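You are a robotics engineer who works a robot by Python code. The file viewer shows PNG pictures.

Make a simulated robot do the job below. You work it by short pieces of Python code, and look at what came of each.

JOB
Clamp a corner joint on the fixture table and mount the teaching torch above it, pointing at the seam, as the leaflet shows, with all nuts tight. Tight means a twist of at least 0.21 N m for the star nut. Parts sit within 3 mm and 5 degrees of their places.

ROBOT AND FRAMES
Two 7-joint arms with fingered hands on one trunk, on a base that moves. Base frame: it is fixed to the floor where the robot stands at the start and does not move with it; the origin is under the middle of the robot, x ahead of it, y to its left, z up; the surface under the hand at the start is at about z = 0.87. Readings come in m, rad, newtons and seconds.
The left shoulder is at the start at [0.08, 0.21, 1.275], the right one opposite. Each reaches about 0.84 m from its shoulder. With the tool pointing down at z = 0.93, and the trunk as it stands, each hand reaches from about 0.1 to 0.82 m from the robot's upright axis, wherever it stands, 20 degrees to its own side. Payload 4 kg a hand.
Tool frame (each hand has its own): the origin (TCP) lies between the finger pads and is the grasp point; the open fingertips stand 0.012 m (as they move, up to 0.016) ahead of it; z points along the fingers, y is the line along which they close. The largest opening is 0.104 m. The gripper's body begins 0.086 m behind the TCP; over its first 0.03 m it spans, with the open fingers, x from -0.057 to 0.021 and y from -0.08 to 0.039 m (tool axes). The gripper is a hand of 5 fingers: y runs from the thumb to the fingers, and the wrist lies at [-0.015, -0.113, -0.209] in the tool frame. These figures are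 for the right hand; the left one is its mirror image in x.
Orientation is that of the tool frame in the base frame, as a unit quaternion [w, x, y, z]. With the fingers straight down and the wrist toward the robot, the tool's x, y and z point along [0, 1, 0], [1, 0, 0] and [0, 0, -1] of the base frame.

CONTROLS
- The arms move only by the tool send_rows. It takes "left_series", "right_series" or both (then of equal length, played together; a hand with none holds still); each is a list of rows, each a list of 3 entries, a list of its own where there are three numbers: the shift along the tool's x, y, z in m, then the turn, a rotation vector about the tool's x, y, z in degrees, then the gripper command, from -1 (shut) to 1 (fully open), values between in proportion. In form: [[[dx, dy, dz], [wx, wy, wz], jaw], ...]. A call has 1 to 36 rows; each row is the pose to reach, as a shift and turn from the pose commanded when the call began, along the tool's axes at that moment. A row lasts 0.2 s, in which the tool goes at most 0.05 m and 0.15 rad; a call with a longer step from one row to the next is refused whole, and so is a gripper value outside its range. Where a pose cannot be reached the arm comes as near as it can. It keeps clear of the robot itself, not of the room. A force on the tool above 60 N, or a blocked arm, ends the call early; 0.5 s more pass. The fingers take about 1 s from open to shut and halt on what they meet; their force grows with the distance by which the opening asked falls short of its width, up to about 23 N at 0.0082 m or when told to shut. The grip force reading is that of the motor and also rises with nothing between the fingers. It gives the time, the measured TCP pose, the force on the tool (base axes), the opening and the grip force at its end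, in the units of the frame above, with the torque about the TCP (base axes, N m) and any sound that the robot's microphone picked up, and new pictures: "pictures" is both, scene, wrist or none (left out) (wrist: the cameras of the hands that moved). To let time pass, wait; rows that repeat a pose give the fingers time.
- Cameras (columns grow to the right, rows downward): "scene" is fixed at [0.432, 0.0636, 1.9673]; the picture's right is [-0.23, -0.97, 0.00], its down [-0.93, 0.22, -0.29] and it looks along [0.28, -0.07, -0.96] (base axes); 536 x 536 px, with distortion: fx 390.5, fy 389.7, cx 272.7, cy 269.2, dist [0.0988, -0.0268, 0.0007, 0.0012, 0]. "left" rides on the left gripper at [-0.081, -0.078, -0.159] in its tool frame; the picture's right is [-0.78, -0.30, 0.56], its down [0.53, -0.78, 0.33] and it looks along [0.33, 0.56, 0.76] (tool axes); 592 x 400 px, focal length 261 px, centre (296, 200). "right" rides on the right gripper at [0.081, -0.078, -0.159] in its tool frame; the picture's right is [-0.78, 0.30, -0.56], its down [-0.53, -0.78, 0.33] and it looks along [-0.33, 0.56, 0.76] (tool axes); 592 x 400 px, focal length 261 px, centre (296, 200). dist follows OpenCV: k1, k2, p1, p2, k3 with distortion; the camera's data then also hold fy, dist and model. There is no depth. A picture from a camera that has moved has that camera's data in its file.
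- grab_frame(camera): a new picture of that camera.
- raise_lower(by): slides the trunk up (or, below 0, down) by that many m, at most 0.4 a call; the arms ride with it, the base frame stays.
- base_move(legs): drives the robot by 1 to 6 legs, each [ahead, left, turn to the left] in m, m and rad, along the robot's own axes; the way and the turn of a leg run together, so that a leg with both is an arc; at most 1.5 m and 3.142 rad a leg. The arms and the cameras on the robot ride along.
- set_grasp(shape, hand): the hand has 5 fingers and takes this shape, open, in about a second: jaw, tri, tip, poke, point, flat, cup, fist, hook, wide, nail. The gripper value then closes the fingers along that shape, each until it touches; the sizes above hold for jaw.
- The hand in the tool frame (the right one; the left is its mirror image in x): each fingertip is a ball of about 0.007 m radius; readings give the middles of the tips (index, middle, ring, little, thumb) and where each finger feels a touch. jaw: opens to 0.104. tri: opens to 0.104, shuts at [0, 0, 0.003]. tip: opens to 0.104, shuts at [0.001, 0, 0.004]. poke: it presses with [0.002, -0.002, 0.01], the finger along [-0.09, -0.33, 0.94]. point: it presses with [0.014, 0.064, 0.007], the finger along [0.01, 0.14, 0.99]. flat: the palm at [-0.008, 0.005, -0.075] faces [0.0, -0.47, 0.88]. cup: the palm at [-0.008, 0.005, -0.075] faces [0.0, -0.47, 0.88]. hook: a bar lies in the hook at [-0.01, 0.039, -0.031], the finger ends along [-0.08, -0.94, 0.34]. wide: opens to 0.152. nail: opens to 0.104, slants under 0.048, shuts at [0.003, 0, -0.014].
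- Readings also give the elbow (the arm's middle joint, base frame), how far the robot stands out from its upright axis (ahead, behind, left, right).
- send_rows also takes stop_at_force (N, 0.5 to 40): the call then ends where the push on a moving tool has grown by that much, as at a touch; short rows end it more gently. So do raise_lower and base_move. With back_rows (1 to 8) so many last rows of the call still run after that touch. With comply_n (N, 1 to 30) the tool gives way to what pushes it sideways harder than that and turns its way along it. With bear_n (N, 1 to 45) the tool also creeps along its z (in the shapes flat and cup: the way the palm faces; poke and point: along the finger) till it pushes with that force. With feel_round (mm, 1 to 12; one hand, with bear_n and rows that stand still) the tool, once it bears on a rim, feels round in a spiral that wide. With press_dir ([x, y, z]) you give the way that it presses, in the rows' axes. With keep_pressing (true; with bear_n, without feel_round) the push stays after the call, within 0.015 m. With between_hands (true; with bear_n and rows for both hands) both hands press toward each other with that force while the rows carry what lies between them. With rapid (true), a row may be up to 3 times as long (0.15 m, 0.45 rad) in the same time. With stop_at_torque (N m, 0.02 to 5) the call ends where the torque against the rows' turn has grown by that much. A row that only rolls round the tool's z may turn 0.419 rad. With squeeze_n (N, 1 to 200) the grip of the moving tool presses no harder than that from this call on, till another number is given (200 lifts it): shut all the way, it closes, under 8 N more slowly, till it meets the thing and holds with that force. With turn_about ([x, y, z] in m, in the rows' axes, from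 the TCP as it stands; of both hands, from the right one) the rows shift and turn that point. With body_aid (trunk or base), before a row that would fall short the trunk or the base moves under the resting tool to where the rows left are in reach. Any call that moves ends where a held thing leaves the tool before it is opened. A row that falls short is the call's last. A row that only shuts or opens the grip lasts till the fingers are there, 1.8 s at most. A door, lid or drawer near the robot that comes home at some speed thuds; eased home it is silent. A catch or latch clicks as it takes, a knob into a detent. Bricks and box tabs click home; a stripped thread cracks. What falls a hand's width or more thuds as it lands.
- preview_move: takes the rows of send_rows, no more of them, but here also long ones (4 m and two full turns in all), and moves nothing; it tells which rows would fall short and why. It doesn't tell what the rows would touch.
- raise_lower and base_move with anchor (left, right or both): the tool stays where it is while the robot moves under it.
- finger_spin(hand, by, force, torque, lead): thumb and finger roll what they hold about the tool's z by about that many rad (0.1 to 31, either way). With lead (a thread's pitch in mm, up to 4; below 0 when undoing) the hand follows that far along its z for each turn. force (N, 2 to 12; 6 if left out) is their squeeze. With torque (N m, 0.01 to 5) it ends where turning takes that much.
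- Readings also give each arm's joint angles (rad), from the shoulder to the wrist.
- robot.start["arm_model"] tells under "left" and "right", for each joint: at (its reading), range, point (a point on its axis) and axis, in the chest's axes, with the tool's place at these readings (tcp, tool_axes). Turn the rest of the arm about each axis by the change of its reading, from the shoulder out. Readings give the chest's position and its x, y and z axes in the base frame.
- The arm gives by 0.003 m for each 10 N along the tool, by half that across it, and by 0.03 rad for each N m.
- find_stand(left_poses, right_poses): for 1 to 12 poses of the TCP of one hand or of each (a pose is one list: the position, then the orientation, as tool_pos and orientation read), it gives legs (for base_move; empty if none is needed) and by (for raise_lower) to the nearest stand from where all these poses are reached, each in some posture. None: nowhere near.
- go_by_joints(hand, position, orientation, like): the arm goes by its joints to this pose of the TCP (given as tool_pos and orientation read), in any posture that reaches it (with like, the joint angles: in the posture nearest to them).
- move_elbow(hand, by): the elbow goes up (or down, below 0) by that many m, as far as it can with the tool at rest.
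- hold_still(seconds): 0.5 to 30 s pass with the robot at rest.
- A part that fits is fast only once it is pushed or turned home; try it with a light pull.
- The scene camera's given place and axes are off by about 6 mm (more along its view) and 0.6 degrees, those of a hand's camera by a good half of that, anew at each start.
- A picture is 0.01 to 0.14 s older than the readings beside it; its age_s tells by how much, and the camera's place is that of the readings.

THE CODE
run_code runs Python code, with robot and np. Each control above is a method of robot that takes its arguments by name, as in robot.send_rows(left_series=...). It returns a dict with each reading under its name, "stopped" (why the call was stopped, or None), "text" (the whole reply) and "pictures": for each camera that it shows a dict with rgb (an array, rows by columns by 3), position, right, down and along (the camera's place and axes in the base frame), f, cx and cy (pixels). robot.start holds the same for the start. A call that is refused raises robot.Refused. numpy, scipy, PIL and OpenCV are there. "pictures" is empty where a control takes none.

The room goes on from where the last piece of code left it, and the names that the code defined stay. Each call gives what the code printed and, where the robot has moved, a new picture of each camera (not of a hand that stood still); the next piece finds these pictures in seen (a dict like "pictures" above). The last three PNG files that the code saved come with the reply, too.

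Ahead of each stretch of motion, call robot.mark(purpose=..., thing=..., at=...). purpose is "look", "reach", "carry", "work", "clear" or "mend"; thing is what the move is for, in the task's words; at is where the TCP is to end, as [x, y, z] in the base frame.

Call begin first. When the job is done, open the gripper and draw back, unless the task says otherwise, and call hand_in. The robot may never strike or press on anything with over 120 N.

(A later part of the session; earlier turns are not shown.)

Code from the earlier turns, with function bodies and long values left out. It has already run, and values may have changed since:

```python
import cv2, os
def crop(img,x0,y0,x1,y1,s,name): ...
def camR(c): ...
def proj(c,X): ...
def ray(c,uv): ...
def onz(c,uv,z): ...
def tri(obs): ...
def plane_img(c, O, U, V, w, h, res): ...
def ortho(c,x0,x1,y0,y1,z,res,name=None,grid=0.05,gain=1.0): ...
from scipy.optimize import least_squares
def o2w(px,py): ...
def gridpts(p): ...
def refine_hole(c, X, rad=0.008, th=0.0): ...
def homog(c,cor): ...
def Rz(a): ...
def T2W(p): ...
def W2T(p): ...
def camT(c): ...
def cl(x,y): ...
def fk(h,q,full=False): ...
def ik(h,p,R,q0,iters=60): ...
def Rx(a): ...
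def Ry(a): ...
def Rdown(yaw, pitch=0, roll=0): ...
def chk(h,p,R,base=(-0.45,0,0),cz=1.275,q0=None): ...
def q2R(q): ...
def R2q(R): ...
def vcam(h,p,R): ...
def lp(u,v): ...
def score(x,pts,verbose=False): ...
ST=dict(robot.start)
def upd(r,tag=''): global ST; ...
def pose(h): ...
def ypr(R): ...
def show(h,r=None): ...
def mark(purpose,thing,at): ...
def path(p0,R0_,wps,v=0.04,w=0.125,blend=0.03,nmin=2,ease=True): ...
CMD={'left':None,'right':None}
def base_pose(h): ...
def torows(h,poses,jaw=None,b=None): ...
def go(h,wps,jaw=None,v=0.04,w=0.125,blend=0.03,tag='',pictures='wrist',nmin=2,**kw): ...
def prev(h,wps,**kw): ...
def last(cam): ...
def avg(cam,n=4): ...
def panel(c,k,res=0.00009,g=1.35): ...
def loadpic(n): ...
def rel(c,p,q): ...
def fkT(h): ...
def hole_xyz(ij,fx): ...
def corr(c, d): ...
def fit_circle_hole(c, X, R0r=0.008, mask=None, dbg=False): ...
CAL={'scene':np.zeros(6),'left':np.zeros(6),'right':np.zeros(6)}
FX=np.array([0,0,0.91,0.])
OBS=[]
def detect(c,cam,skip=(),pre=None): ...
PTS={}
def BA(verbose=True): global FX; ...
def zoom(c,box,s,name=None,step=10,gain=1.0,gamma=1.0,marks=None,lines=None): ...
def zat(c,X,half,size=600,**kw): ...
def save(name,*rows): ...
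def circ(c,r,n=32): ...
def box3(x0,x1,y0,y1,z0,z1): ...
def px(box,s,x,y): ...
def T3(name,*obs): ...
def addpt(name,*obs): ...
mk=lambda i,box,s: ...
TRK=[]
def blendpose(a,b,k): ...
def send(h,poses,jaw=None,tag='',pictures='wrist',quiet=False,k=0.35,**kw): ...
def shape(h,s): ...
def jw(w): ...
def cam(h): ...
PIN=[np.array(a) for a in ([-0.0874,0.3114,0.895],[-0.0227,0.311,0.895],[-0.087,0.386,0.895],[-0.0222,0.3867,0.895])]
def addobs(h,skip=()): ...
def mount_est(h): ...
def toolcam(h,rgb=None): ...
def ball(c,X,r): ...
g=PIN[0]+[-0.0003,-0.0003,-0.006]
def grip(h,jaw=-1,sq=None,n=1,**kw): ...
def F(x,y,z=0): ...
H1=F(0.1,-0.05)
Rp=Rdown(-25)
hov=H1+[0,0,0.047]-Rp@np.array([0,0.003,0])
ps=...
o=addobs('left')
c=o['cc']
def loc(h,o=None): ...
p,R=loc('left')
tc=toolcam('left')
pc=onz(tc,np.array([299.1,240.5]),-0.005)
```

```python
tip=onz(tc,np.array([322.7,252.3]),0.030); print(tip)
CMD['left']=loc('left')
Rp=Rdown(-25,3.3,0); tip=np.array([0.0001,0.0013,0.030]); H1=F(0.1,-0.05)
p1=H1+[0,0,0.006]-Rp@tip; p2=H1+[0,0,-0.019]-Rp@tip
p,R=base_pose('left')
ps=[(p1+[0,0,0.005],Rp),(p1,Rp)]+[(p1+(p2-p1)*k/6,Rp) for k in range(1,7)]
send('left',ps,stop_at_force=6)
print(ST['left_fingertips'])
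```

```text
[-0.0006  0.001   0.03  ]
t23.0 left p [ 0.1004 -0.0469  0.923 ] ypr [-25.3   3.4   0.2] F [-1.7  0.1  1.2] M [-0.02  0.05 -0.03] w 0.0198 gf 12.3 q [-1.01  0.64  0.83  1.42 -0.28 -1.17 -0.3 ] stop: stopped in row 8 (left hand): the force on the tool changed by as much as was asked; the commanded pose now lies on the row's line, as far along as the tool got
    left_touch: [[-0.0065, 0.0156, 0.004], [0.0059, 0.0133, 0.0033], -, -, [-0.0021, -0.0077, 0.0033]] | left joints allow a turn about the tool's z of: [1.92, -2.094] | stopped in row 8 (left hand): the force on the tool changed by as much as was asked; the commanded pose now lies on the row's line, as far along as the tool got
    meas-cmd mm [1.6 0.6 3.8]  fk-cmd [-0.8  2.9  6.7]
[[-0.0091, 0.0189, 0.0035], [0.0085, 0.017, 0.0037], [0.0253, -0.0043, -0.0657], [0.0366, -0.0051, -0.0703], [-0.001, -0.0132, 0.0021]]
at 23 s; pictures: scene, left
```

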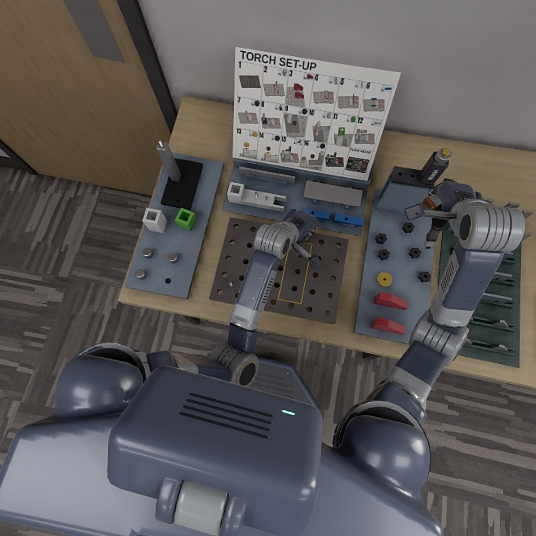

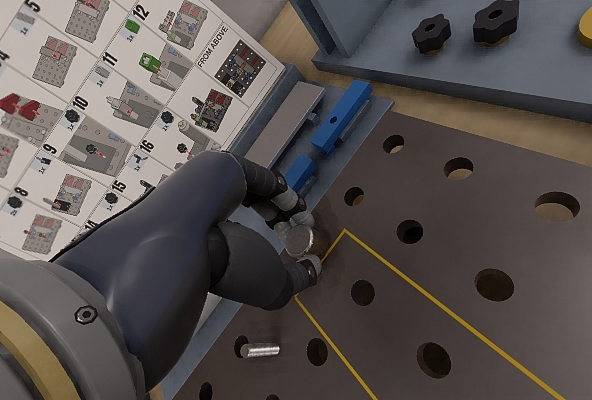

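```python
o=addobs('left'); BA(False); print(loc('left')[0],FX); CMD['left']=loc('left')
def release(h,w,thing,up=0.03,n=1):
    p,R=base_pose(h); mark('clear',thing,p+[0,0,up])
    return send(h,[(p,R)]*n,jw(w),pictures='none',quiet=True,k=0.2)
release('left',0.046,'stop pin')
p,R=base_pose('left'); Rg=Rdown(0,3.3)
hov=PIN[1]+[-0.001,0,0.03]
mark('reach','stop pin',PIN[1]+[-0.001,0,-0.006])
go('left',[(p+[0,0,0.055],R),(hov+[0,-0.04,0.055],Rg),(hov,Rg)],blend=0.025,tag='pin2 hover')
o=addobs('left'); c=o['cc']
save('p1.png',zoom(c,(230,170,400,320),6,lines=[circ(p+[0,0,-0.001],0.012) for p in PIN[1:]],gain=1.2))
```

```text
holes 7
[ 0.1001 -0.046   0.9236] [ 0.0017  0.0011  0.9081 -0.0009]
t27.9 left p [-0.0236  0.3109  0.9242] ypr [-0.   3.2 -0.1] F [-0.3  0.9 -0.9] M [ 0.   -0.01 -0.03] w 0.046 gf 0.0 q [-0.75  0.09  1.32  2.01  0.29 -1.43 -0.54] stop: None
    left joints allow a turn about the tool's z of: [0.873, -4.014]
    meas-cmd mm [ 0.1 -0.1 -0.8]  fk-cmd [-2.3  2.6 -0.3]
holes 3
at 28 s; pictures: scene, left, p1.png
```

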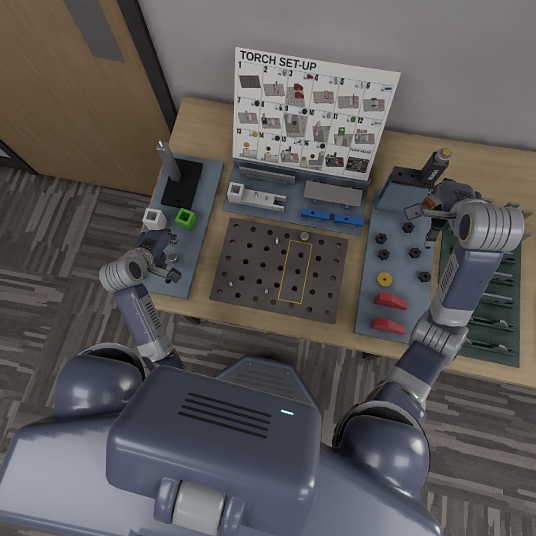

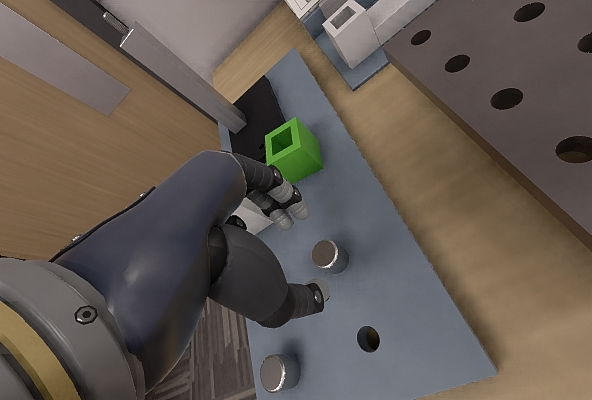

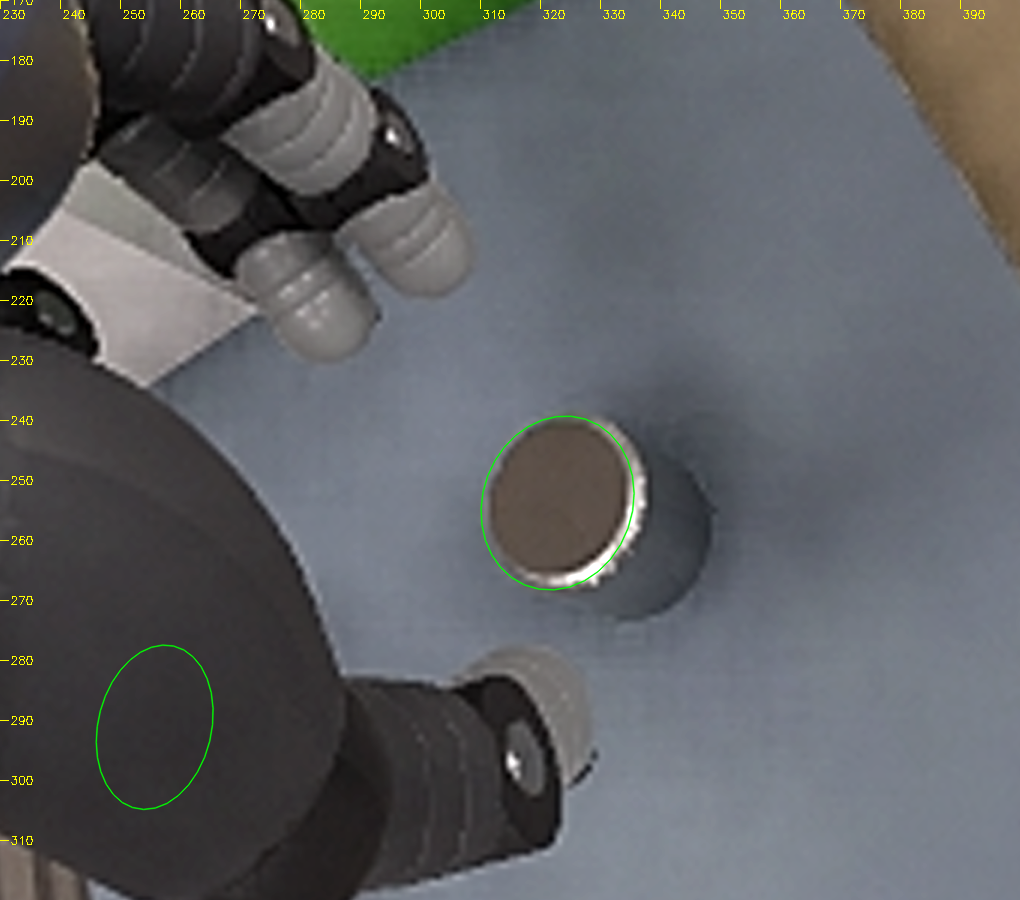

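```python
o['pts']['pinFR']=px((230,170),6,558,497); BA(False); CMD['left']=loc('left'); print(CMD['left'][0],PTS['pinFR'])
def pin_take_carry(pin,Hh,yaw):
    Rg=Rdown(0,3.3); g=np.array([pin[0]-0.0008,pin[1],0.889])
    go('left',[(g,Rg)],v=0.025,pictures='none')
    grip('left',-1,sq=12,pictures='none')
    assert 0.017<ST['left_grip_width']<0.026
    p,R=base_pose('left'); Rp=Rdown(yaw,3.3); hov=Hh+[0,0,0.012]-Rp@np.array([0,0.0,0.03])
    mark('carry','stop pin',Hh+[0,0,0.015])
    ps=path(p,R,[(p+[0,0,0.03],R)],v=0.015,nmin=3)
    d=hov-p; d[2]=0; d/=np.linalg.norm(d)
    ps=ps[:-1]+path(*ps[-2],[(p+[0,0,0.06],R),(p+d*0.06+[0,0,0.105],R),(hov-d*0.03+[0,0,0.04],Rp),(hov,Rp)],blend=0.025)
    send('left',ps,tag='pin hover'); print(ST['left_fingertips'])
    o=addobs('left'); BA(False); CMD['left']=loc('left'); print('loc',CMD['left'][0],ypr(CMD['left'][1]))
    tc=toolcam('left'); f=np.array(ST['left_fingertips'])
    pc=np.array([-0.0005,(f[0,1]+f[1,1])/4+f[4,1]/2+0.0013,-0.005]); ax=np.array([0,-0.055,1]); print('pc',pc)
    save('p1.png',[zoom(tc,(275,215,345,285),11,lines=[circ(pc,0.012),circ(pc+ax*0.019,0.012),circ(pc+ax*0.035,0.0078)],gain=1.8),zoom(tc,(275,215,345,285),11,gain=2.0)])
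    return pc+ax*0.035
H2=F(0.05,0)
tip=pin_take_carry(PTS['pinFR'],H2,-45)
```

```text
[-0.024   0.3121  0.9238] [-0.023   0.3098  0.8961]
t29.8 left p [-0.0225  0.3091  0.8883] ypr [-0.   3.2 -0.1] F [-0.2 -0.3 -0.3] M [-0.05 -0.01  0.03] w 0.046 gf 0.0 q [-0.85 -0.15  1.25  1.94  0.39 -1.22 -0.34] stop: None
    left joints allow a turn about the tool's z of: [0.0, -4.014]
    meas-cmd mm [ 1.3 -0.7 -0.7]  fk-cmd [-1.7  0.2  0.7]
t31.5 left p [-0.022   0.309   0.8881] ypr [-0.   3.2 -0.1] F [1.6 0.1 0.2] M [-0.02 -0.02  0.03] w 0.0201 gf 10.9 q [-0.85 -0.15  1.25  1.94  0.39 -1.22 -0.35] stop: None
    left_mean force: [0.56, -0.04, -0.07] | left_touch: [[-0.0067, 0.0113, 0.0043], [0.0064, 0.0119, 0.0023], -, -, [0.0011, -0.0123, 0.0028]] | right_mean force: [-0.1, 0.01, 0.13] | left joints allow a turn about the tool's z of: [0.0, -4.014]
    meas-cmd mm [ 1.4 -0.6 -0.7]  fk-cmd [-1.8  0.5  0.7]
    tips [[-0.0089, 0.015, 0.0043], [0.0091, 0.0163, 0.0037], [0.0253, -0.0074, -0.0573], [0.0354, -0.0082, -0.0641], [0.0004, -0.0183, 0.0028]]
t35.8 left p [0.0493 0.0012 0.9499] ypr [-44.7   3.2   0.1] F [ 0.5  0.3 -0.6] M [ 0.01  0.   -0.01] w 0.0185 gf 12.0 q [-0.96  0.55  0.88  1.68  0.04 -1.49 -0.74] stop: None
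    left_touch: [[-0.006, 0.0112, 0.0044], [0.007, 0.0124, 0.0043], -, -, [0.0013, -0.0117, 0.0032]] | left joints allow a turn about the tool's z of: [1.222, -3.491]
    meas-cmd mm [-1.2 -0.9 -0.2]  fk-cmd [-5.1 -0.3  2.1]
[[-0.0076, 0.0135, 0.0044], [0.0091, 0.0163, 0.0037], [0.0245, -0.0047, -0.0652], [0.037, -0.0066, -0.0708], [0.0001, -0.0172, 0.0025]]
holes 17
loc [0.0476 0.0007 0.951 ] [-44.7959   3.0949   0.0643]
pc [-0.0005  0.0001 -0.005 ]
at 36 s; pictures: scene, left, p1.png
```

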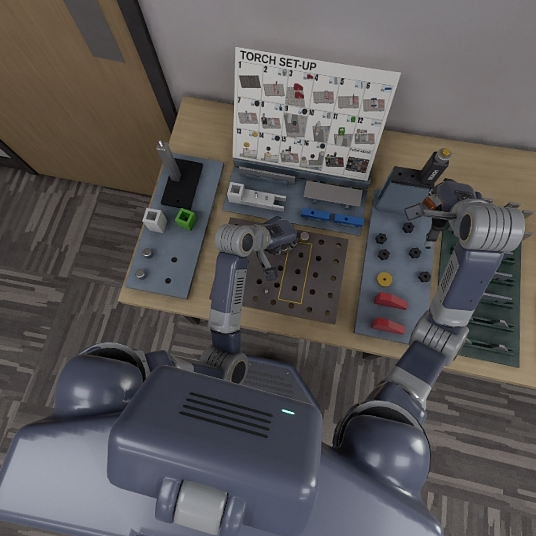

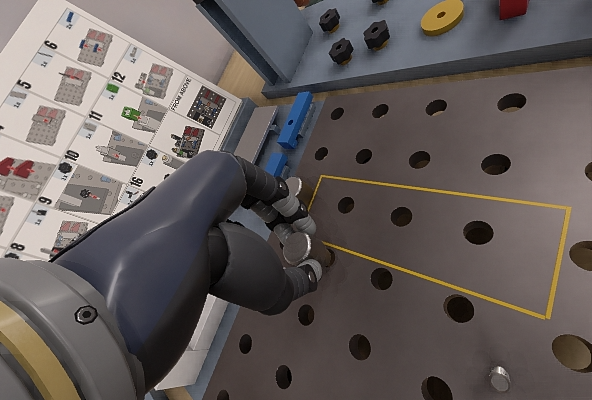

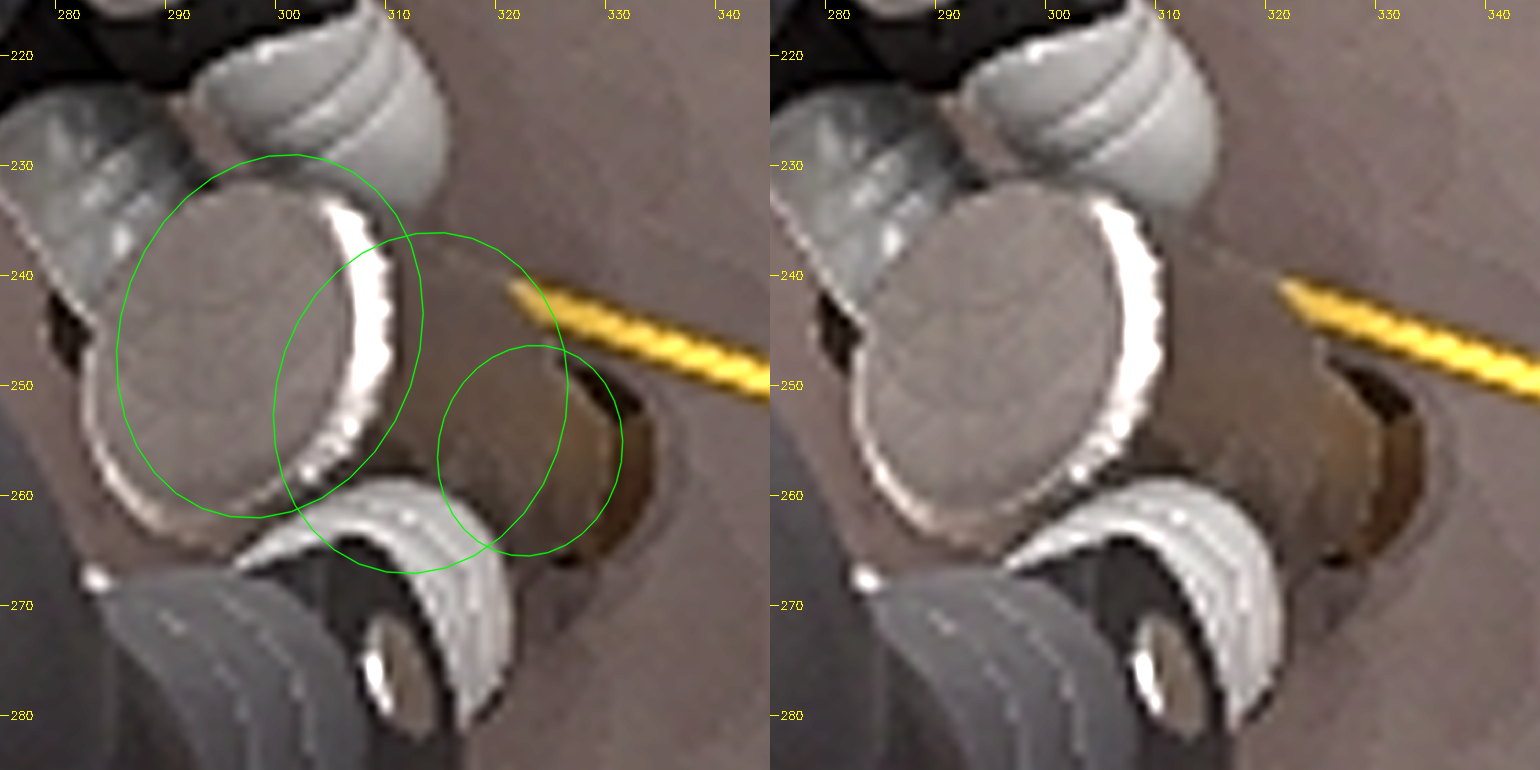

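```python
def pin_insert(Hh,yaw,tip,pitch=3.3,roll=0):
    Rp=Rdown(yaw,pitch,roll)
    p1=Hh+[0,0,0.005]-Rp@tip; p2=Hh+[0,0,-0.019]-Rp@tip
    ps=[(p1+[0,0,0.003],Rp)]+[(p1+(p2-p1)*k/5,Rp) for k in range(0,6)]
    send('left',ps,stop_at_force=6,tag='pin in')
    o=addobs('left'); BA(False); CMD['left']=loc('left'); p,R=CMD['left']; print('loc',p,'hole in tool',R.T@(Hh-p))
    return p[2]<0.9255
def pin_next(pin):
    release('left',0.042,'stop pin')
    p,R=base_pose('left'); Rg=Rdown(0,3.3); hov=np.array([pin[0]-0.001,pin[1],0.925])
    mark('reach','stop pin',[pin[0]-0.001,pin[1],0.889])
    go('left',[(p+[0,0,0.06],R),(hov+[0,-0.04,0.06],Rg),(hov,Rg)],blend=0.025,tag='pin hover',jaw=None)
    o=addobs('left'); BA(False); CMD['left']=loc('left'); c=o['cc']
    save('p2.png',zoom(c,(290,220,370,290),10,lines=[circ([pin[0],pin[1],0.894],0.012)],gain=1.2))
tc=toolcam('left'); top=onz(tc,np.array([296.4,248.3]),-0.006); tip=onz(tc,np.array([322.5,257.3]),0.029); print(top,tip,(tip-top)/0.035)
if pin_insert(H2,-45,tip,pitch=2.5): pin_next(PTS['pinFL'])
```

```text
[ 0.0018 -0.0014 -0.006 ] [-0.     -0.0031  0.029 ] [-0.0528 -0.0483  1.    ]
t37.4 left p [ 0.0561 -0.0008  0.9397] ypr [-45.4   2.5   0.4] F [ 0.   0.  -0.7] M [-0.02 -0.01  0.04] w 0.0182 gf 12.4 q [-0.93  0.55  0.87  1.63  0.04 -1.46 -0.75] stop: stopped in row 5 (left hand): the force on the tool changed by as much as was asked; the commanded pose now lies on the row's line, as far along as the tool got
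    left_touch: [[-0.0064, 0.0101, 0.0039], [0.007, 0.0124, 0.0041], -, -, [0.0001, -0.0126, 0.0039]] | left joints allow a turn about the tool's z of: [2.793, -3.491] | stopped in row 5 (left hand): the force on the tool changed by as much as was asked; the commanded pose now lies on the row's line, as far along as the tool got
    meas-cmd mm [ 3.1 -0.5 21.5]  fk-cmd [ 1.1  1.5 22.1]
holes 15
loc [ 0.0557 -0.0006  0.9385] hole in tool [-0.0019 -0.0051  0.0302]
at 37 s; pictures: scene, left
```

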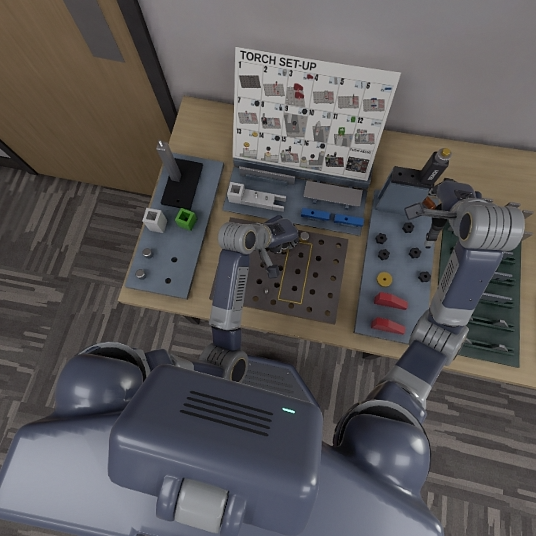

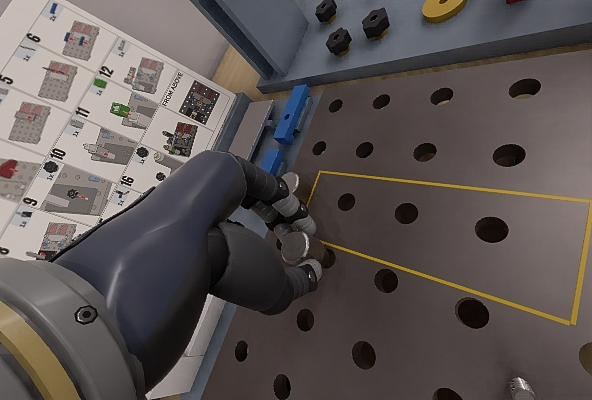

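```python
def fresh(h,n=1,skip=(),ba=True):
    avg(h,n); o=addobs(h,skip)
    if ba and len(o['holes'])>=2: BA(False)
    return o
o=fresh('left',2); p,R=loc('left'); print(p,ypr(R),R.T@(H2-p))
tc=toolcam('left'); 
save('p1.png',[zoom(tc,(275,215,345,285),11,lines=[circ(top,0.012),circ(tip,0.0078),(circ(H2,0.008)-p)@R],gain=1.8),zoom(tc,(275,215,345,285),11,gain=2.0)])
for t in TRK: print(t[4],np.round((t[2][0]-t[1][0])*1000,1),np.round((t[3][0]-t[2][0])*1000,1))
```

```text
holes 15
[ 0.0558 -0.0007  0.9384] [-45.3043   2.4335   0.2631] [-0.0019 -0.0052  0.0301]
True [-0.3 -0.2 -0.4] [-3.8  1.   2.4]
True [-3.4 -0.8 -1.7] [-2.3  0.   2.1]
True [-1.1 -0.7  0.4] [-2.8  0.5  1.4]
True [-1.8 -1.4  1.7] [-2.8  1.   1.9]
False [1.6 0.6 3.8] [-2.4  2.3  2.9]
True [ 1.6  0.2 -1.4] [-4.2  1.9  2.7]
True [ 0.1 -0.1 -0.8] [-2.4  2.7  0.5]
True [ 1.3 -0.7 -0.7] [-3.   0.9  1.4]
True [ 1.4 -0.6 -0.7] [-3.2  1.1  1.4]
True [-1.2 -0.9 -0.2] [-4.   0.7  2.2]
False [ 3.1 -0.5 21.5] [-2.   2.   0.7]
at 37 s; pictures: p1.png
```

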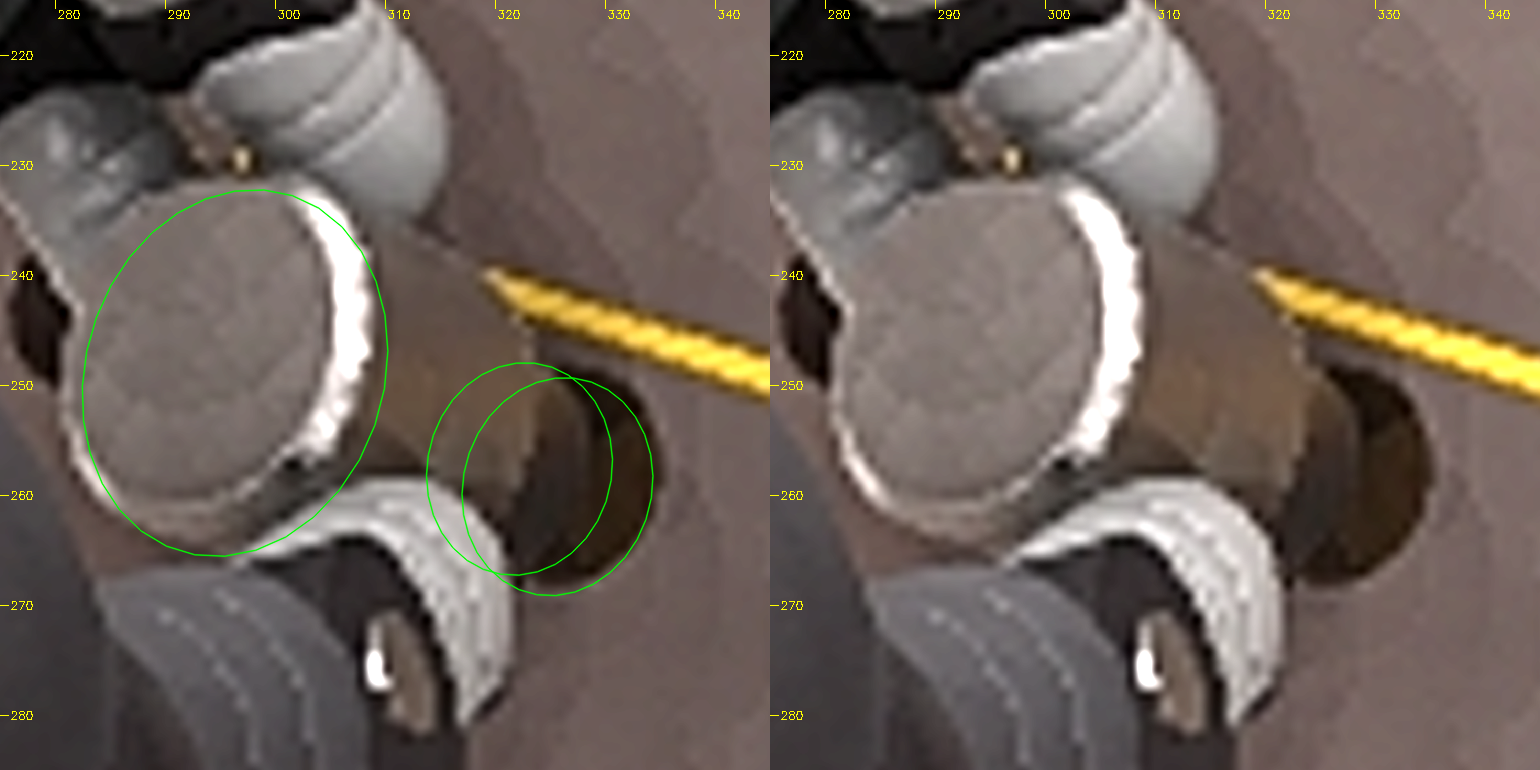

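```python
H2=F(0.05,0); p,R=loc('left'); CMD['left']=(p,R)
tip=onz(tc,np.array([320.3,257.0]),0.030); print(tip,R.T@(H2-p),FX)
Rp=Rdown(-45,2.5,0); p1=H2+[0,0,0.002]-Rp@tip; p2=H2+[0,0,-0.020]-Rp@tip; print(p1-p)
mark('mend','stop pin',p2+[0,0,0.003])
ps=[(p+[0,0,0.002],R),(p1,Rp),(p1,Rp)]+[(p1+(p2-p1)*k/5,Rp) for k in range(1,6)]
send('left',ps,stop_at_force=6,tag='pin in')
o=addobs('left'); BA(False); print(loc('left')[0])
o=fresh('left'); p,R=loc('left'); print(p,R.T@(F(0.05,0)-p))
```

```text
[ 0.0017 -0.0016  0.03  ] [-0.0026 -0.0046  0.0305] [ 0.0017  0.      0.9077 -0.0006]
[-0.0051 -0.0007  0.0013]
t39.4 left p [ 0.0514 -0.0007  0.9222] ypr [-45.4   3.1   0. ] F [1.2 1.3 4.6] M [-0.01  0.    0.02] w 0.0188 gf 12.2 q [-0.96  0.49  0.88  1.62  0.08 -1.4  -0.74] stop: None
    left_touch: [[-0.0052, 0.0111, 0.0039], [0.0062, 0.0118, 0.003], -, -, [0.0003, -0.0117, 0.0023]] | left joints allow a turn about the tool's z of: [2.793, -3.491]
    meas-cmd mm [0.7 0.7 4.4]  fk-cmd [-2.1  1.2  5. ]
holes 16
[ 0.0503 -0.0014  0.9222]
holes 15
[ 0.0504 -0.0015  0.9222] [ 0.0015 -0.0008  0.0145]
at 39 s; pictures: scene, left
```

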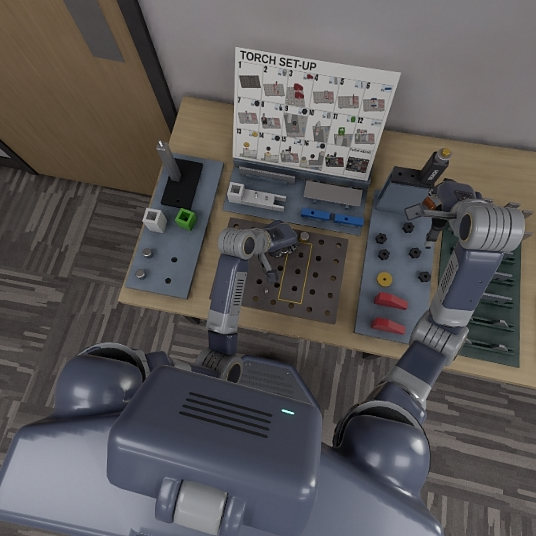

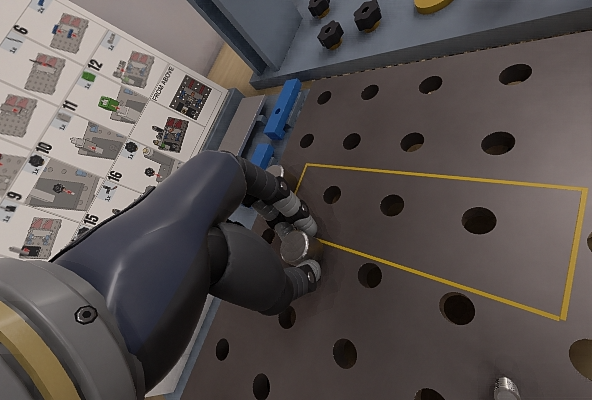

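```python
OBS.pop(-2)
CMD['left']=(p+[0,0,-0.0014],R)
def loc1(h,c,skip=(),pts=None,pr=0.002):
    """single-picture localisation with frozen calibration"""
    o=detect(c,h,skip); X=[hole_xyz(k,FX) for k in o]; U=list(o.values()); W=[0.25]*len(X)
    for a,b in (pts or []): X.append(a);U.append(b);W.append(0.6)
    X=np.array(X).reshape(-1,3);U=np.array(U).reshape(-1,2);W=np.array(W)
    def res(d):
        e=((proj(corr(c,CAL[h]+d),X)-U)/W[:,None]).ravel() if len(X) else []
        return np.r_[e,d[:3]/pr,d[3:]/0.002]
    s=least_squares(res,np.zeros(6),loss='soft_l1',f_scale=2,x_scale=0.001)
    ob=dict(c=c,cam=h,holes=o,stand=1,pts={},cc=corr(c,CAL[h]+s.x)); ob['pose']=loc(h,ob)
    print('  loc1 n=%d'%len(o),ob['pose'][0],np.round(ypr(ob['pose'][1]),2),'d',np.round(s.x*1000,1)); return ob
pin=PTS['pinFL']
release('left',0.042,'stop pin')
p,R=base_pose('left'); Rg=Rdown(0,3.0); hov=np.array([pin[0]-0.001,pin[1],0.925])
mark('reach','stop pin',[pin[0]-0.001,pin[1],0.889])
go('left',[(p+[0,0,0.06],R),(hov+[0,-0.04,0.06],Rg),(hov,Rg)],blend=0.025,tag='pin hover')
c1=camT(last('left')); c2=camT(avg('left',1)); print(c1['position'],c2['position'],c1['age_s'])
a=cv2.cvtColor(c1['rgb'],cv2.COLOR_RGB2GRAY)[100:356,330:586].astype(np.float32); b=cv2.cvtColor(c2['rgb'],cv2.COLOR_RGB2GRAY)[100:356,330:586].astype(np.float32)
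print(cv2.phaseCorrelate(a,b,cv2.createHanningWindow((256,256),cv2.CV_32F)))
c=corr(c2,CAL['left']); tc=toolcam('left')
save('p1.png',[zoom(c,(290,220,370,290),9,lines=[circ([pin[0],pin[1],0.894],0.012)],gain=1.2),zoom(tc,(260,190,350,310),6,lines=[ball(tc,f,0.007) for f in np.array(ST['left_fingertips'])[[0,1,4]]],gain=1.3)[:630]] if False else zoom(c,(290,220,370,290),9,lines=[circ([pin[0],pin[1],0.894],0.012)],gain=1.2),zoom(tc,(260,190,350,310),7,lines=[ball(tc,f,0.007) for f in np.array(ST['left_fingertips'])[[0,1,4]]],gain=1.3))
print(CAL,FX)
```

```text
t45.4 left p [-0.0268  0.3864  0.9229] ypr [ 0.2  2.5 -0.1] F [-0.1  0.3  0.7] M [0.01 0.02 0.01] w 0.0421 gf 0.1 q [-0.29  0.4   1.26  1.86  0.19 -1.6  -0.97] stop: None
    left joints allow a turn about the tool's z of: [0.698, -4.014]
    meas-cmd mm [-3.2  2.1 -2.1]  fk-cmd [-4.7  2.4 -1.3]
[-0.1102  0.3042  1.0792] [-0.1102  0.3042  1.0792] 0.029
((-0.02322542191825505, 0.00551649121453579), 0.9906273601809517)
{'scene': array([ 0.0007,  0.0007,  0.0088, -0.0015, -0.0017, -0.0044]), 'left': array([-0.0017,  0.0002, -0.0012,  0.0033, -0.0014,  0.0037]), 'right': array([ 0.0031,  0.002 ,  0.0041, -0.    ,  0.0005,  0.0005])} [ 0.0015 -0.0004  0.9077 -0.0006]
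at 45 s; pictures: scene, left, p1.png
```

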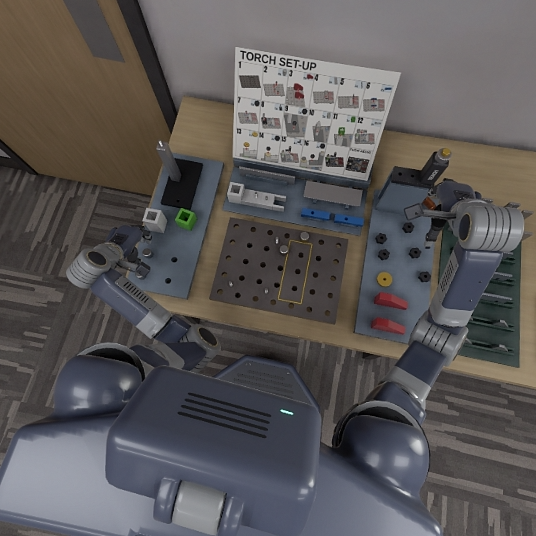

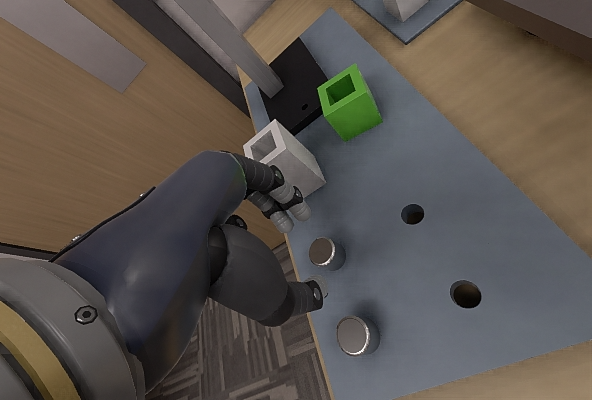

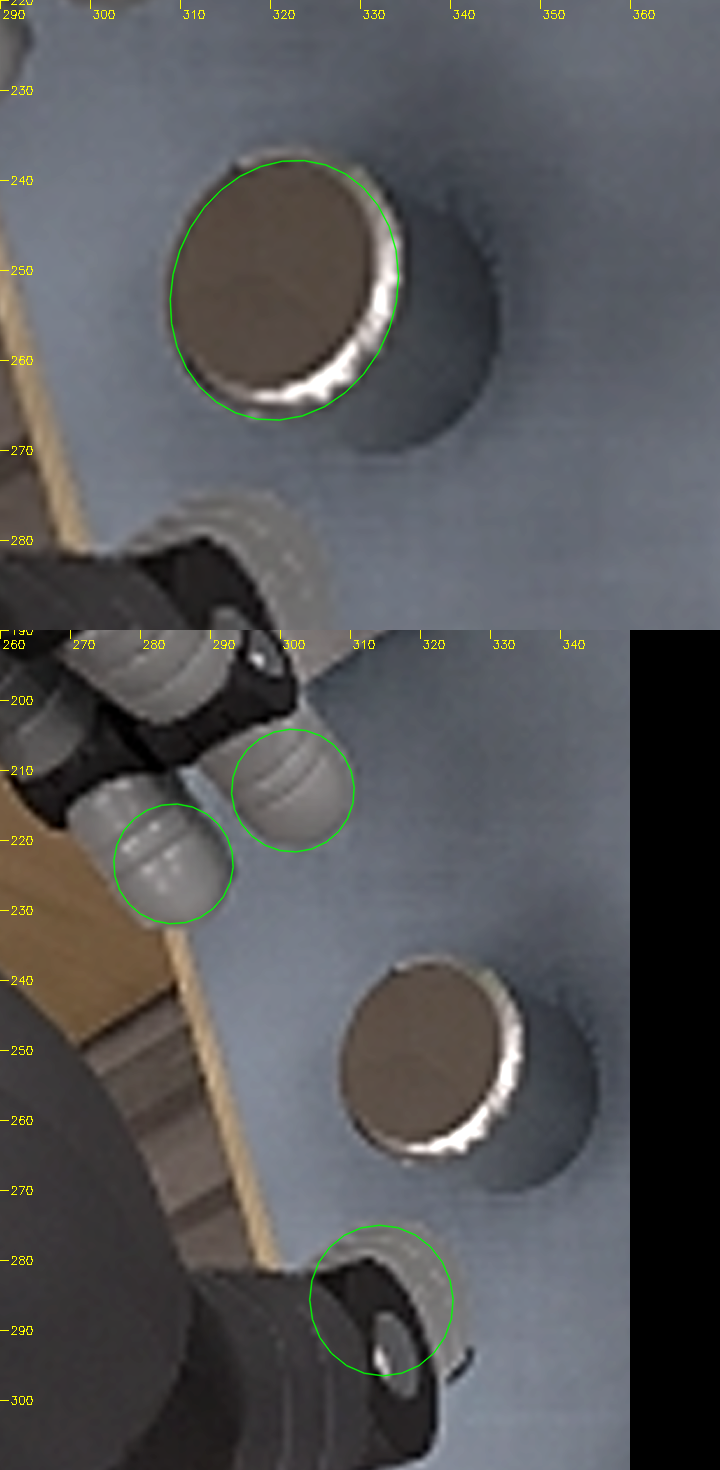

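```python
def pin_take_carry(pin,Hh,yaw):
    Rg=Rdown(0,3.0); g=np.array([pin[0]-0.0008,pin[1],0.889])
    go('left',[(g,Rg)],v=0.025,pictures='none')
    grip('left',-1,sq=14,pictures='none')
    assert 0.016<ST['left_grip_width']<0.026
    p,R=base_pose('left'); Rp=Rdown(yaw,3.0); hov=Hh+[0,0,0.007]-Rp@np.array([0,0.0,0.031])
    mark('carry','stop pin',Hh+[0,0,0.015])
    ps=path(p,R,[(p+[0,0,0.03],R)],v=0.015,nmin=3)
    d=hov-p; d[2]=0; d/=np.linalg.norm(d)
    ps=ps[:-1]+path(*ps[-2],[(p+[0,0,0.06],R),(p+d*0.06+[0,0,0.105],R),(hov-d*0.025+[0,0,0.045],Rp),(hov+[0,0,0.01],Rp),(hov,Rp)],blend=0.02)
    send('left',ps,tag='pin hover'); print(ST['left_fingertips'])
    o=loc1('left',camT(last('left'))); p,R=o['pose']
    tc=toolcam('left'); f=np.array(ST['left_fingertips'])
    pc=np.array([0.0005,(f[0,1]+f[1,1])/4+f[4,1]/2+0.0005,-0.0055]); ax=np.array([0,-0.05,1]); print('pc',pc,'hole in tool',R.T@(Hh-p))
    save('p1.png',[zoom(tc,(275,215,345,285),11,lines=[circ(pc,0.012),circ(pc+ax*0.019,0.012),circ(pc+ax*0.036,0.0072),(circ(Hh,0.008)-p)@R],gain=1.8),zoom(tc,(275,215,345,285),11,gain=2.0)])
    return o
X=onz(c,np.array([320.3,250.0]),0.895); print(X,pin,CMD['left'][0],pose('left')[0])
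pc_,Rc_=loc('left',dict(cc=c)); print(pc_)
CMD['left']=(0.5*(CMD['left'][0]+pc_),CMD['left'][1])
H3=F(-0.1,-0.05)
o=pin_take_carry(X,H3,-35)
```

```text
[-0.0212  0.384   0.895 ] [-0.0226  0.3843  0.8939] [-0.0247  0.385   0.9243] [-0.0268  0.3864  0.9229]
[-0.0255  0.3854  0.9238]
t47.2 left p [-0.0226  0.3855  0.8876] ypr [ 0.2  2.8 -0. ] F [0.2 0.3 0.4] M [0.02 0.03 0.  ] w 0.0421 gf 0.1 q [-0.38  0.3   1.31  1.79  0.27 -1.46 -0.95] stop: None
    left joints allow a turn about the tool's z of: [1.047, -4.014]
    meas-cmd mm [-0.7  1.5 -1.4]  fk-cmd [-2.6  0.9 -1.2]
t48.9 left p [-0.0228  0.3855  0.8872] ypr [0.1 2.8 0.1] F [-0.2 -0.6  0.4] M [0.02 0.01 0.02] w 0.0183 gf 9.7 q [-0.38  0.3   1.31  1.79  0.27 -1.45 -0.95] stop: None
    left_mean force: [-0.1, -0.04, -0.08] | left_touch: [[-0.0061, 0.011, 0.0047], [0.0063, 0.0121, 0.0042], -, -, [0.0004, -0.0116, 0.0031]] | right_mean force: [-0.22, -0.04, -0.06] | left joints allow a turn about the tool's z of: [1.047, -4.014]
    meas-cmd mm [-0.6  1.  -1.3]  fk-cmd [-3.4  1.5 -1.2]
    tips [[-0.0082, 0.0151, 0.0037], [0.0095, 0.0166, 0.004], [0.0257, -0.0066, -0.06], [0.0358, -0.0074, -0.0647], [-0.0001, -0.017, 0.0031]]
t53.6 left p [-0.0967 -0.0514  0.9457] ypr [-34.7   2.9  -0.1] F [-0.8  0.4 -0.7] M [ 0.03 -0.02 -0.01] w 0.0174 gf 14.1 q [-1.56  0.1   0.82  2.06 -0.15 -1.43  0.08] stop: None
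    left_touch: [[-0.0059, 0.0109, 0.0045], [0.0066, 0.0113, 0.0035], -, -, [0.0012, -0.0125, 0.003]] | left joints allow a turn about the tool's z of: [1.396, -3.491]
    meas-cmd mm [ 3.2 -2.   0.1]  fk-cmd [-1.5 -0.7  2. ]
[[-0.0094, 0.0143, 0.0036], [0.0103, 0.0149, 0.0037], [0.0261, -0.0049, -0.0667], [0.0371, -0.0054, -0.0704], [-0.0001, -0.017, 0.0031]]
  loc1 n=9 [-0.0986 -0.0511  0.946 ] [-34.7    2.86  -0.07] d [ 0.4  0.3 -0.7  0.4  0.  -0.1]
pc [ 0.0005 -0.0007 -0.0055] hole in tool [ 0.0007 -0.0024  0.0383]
at 54 s; pictures: scene, left, p1.png
```

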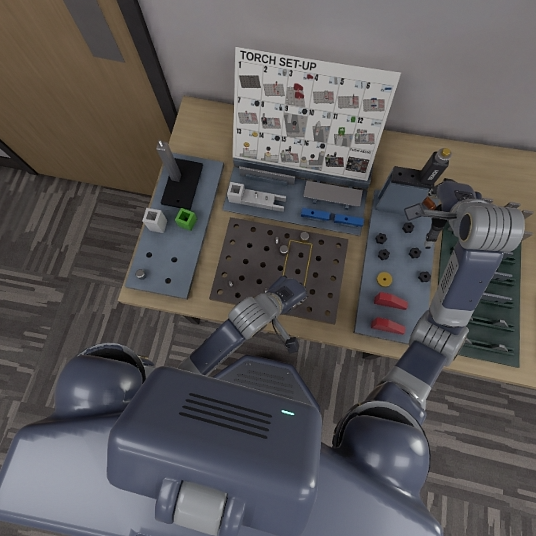

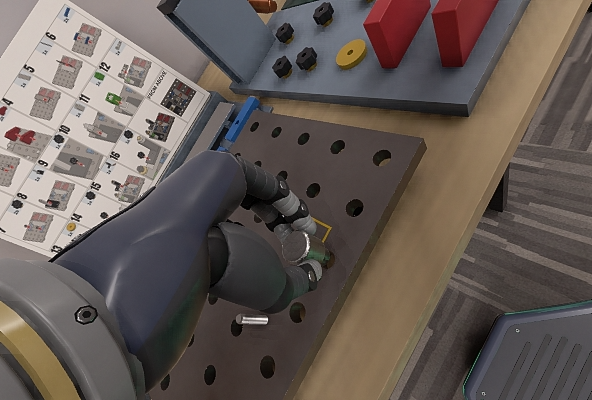

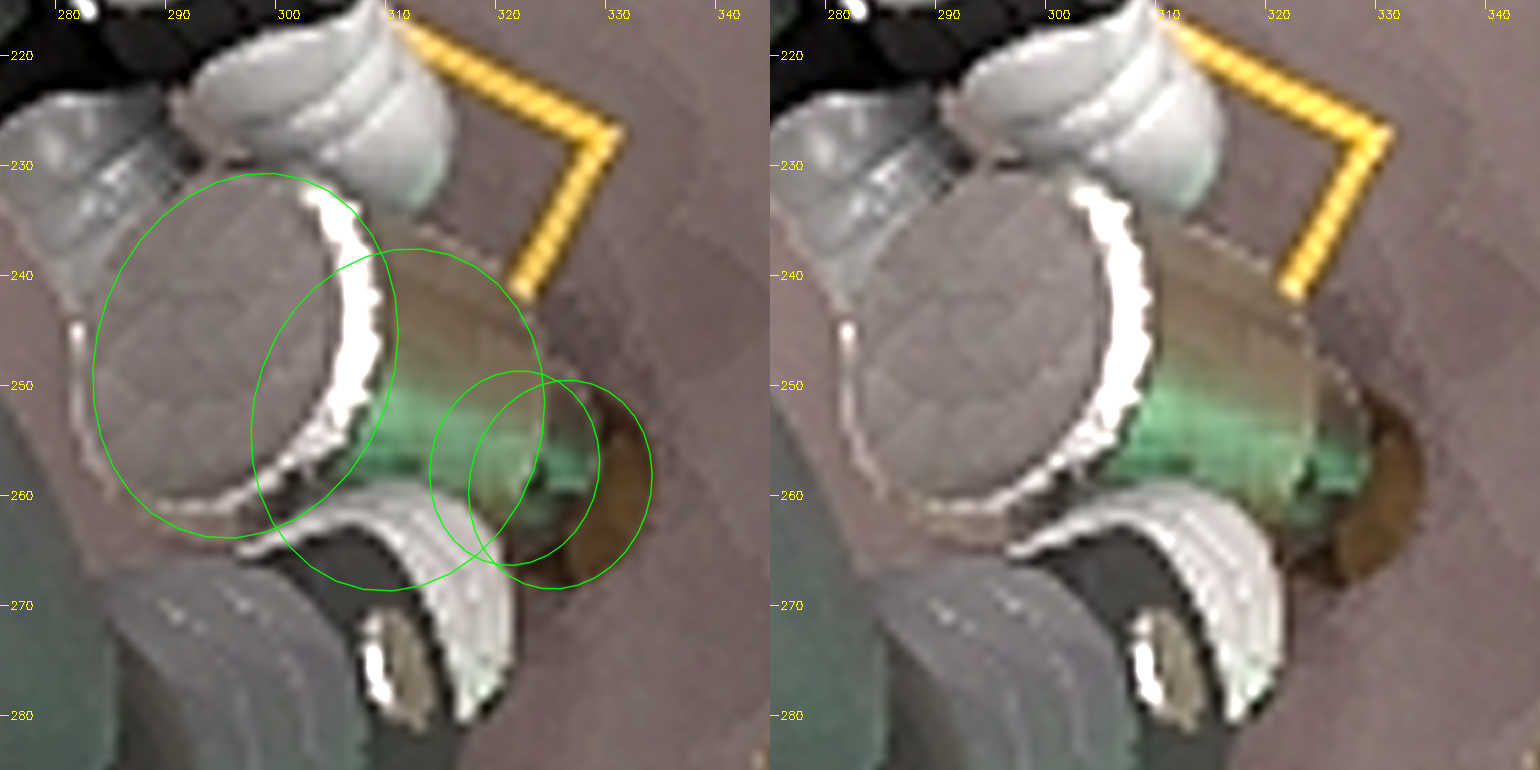

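```python
def down(h,dz,step=0.005,f=6,dxy=(0,0),R=None,pre=1,**kw):
    p,R0_=base_pose(h); R=R0_ if R is None else R; n=max(1,int(np.ceil(dz/step))); d=np.array([dxy[0],dxy[1],0])
    ps=([(p+d,R)]*pre if np.abs(d).max()>0 else [])+[(p+d-[0,0,dz*k/n],R) for k in range(1,n+1)]
    return send(h,ps,stop_at_force=f,**kw)
CMD['left']=(o['pose'][0],CMD['left'][1])
down('left',0.027,tag='pin in')
o=loc1('left',camT(last('left')))
def pin_next(pin):
    release('left',0.042,'stop pin')
    p,R=base_pose('left'); Rg=Rdown(0,3.0); hov=np.array([pin[0]-0.001,pin[1],0.92])
    mark('reach','stop pin',[pin[0]-0.001,pin[1],0.889])
    go('left',[(p+[0,0,0.06],R),(hov+[0,-0.04,0.065],Rg),(hov,Rg)],blend=0.025,tag='pin hover')
    c=cam('left'); save('p2.png',zoom(c,(290,220,370,290),10,lines=[circ([pin[0],pin[1],0.894],0.012)],gain=1.2)); return c
if o['pose'][0][2]<0.9255:
    CMD['left']=(o['pose'][0],CMD['left'][1])
    pin=onz(c,np.array([352.5,334.0]),0.895); print(pin)
    c=pin_next(pin)
```

```text
t55.6 left p [-0.0979 -0.0518  0.9226] ypr [-34.7   2.9  -0.1] F [ 1.  -0.8  0.1] M [0.01 0.02 0.  ] w 0.0173 gf 13.4 q [-1.57  0.03  0.8   2.01 -0.13 -1.34  0.15] stop: stopped in row 6 (left hand): the force on the tool changed by as much as was asked; the commanded pose now lies on the row's line, as far along as the tool got
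    left_touch: [[-0.0056, 0.0109, 0.0035], [0.0073, 0.011, 0.0041], -, -, [0.0005, -0.0122, 0.0025]] | left joints allow a turn about the tool's z of: [1.396, -3.491] | stopped in row 6 (left hand): the force on the tool changed by as much as was asked; the commanded pose now lies on the row's line, as far along as the tool got
    meas-cmd mm [ 0.7 -0.6  3.6]  fk-cmd [-3.2  0.2  5.2]
  loc1 n=8 [-0.0989 -0.0516  0.9231] [-34.7    2.82  -0.03] d [-0.1 -0.6 -0.2  0.5 -0.1  0.4]
[-0.0867  0.383   0.895 ]
t61.7 left p [-0.0852  0.3833  0.9196] ypr [-0.2  2.8  0.1] F [-0.4  0.1  0.4] M [ 0.   -0.01  0.  ] w 0.0417 gf 0.2 q [-0.86 -0.47  1.45  2.01  0.76 -1.26 -0.4 ] stop: None
    left joints allow a turn about the tool's z of: [2.269, -4.363]
    meas-cmd mm [ 2.5  0.3 -0.4]  fk-cmd [-0.4  2.1  0.2]
at 62 s; pictures: scene, left, p2.png
```

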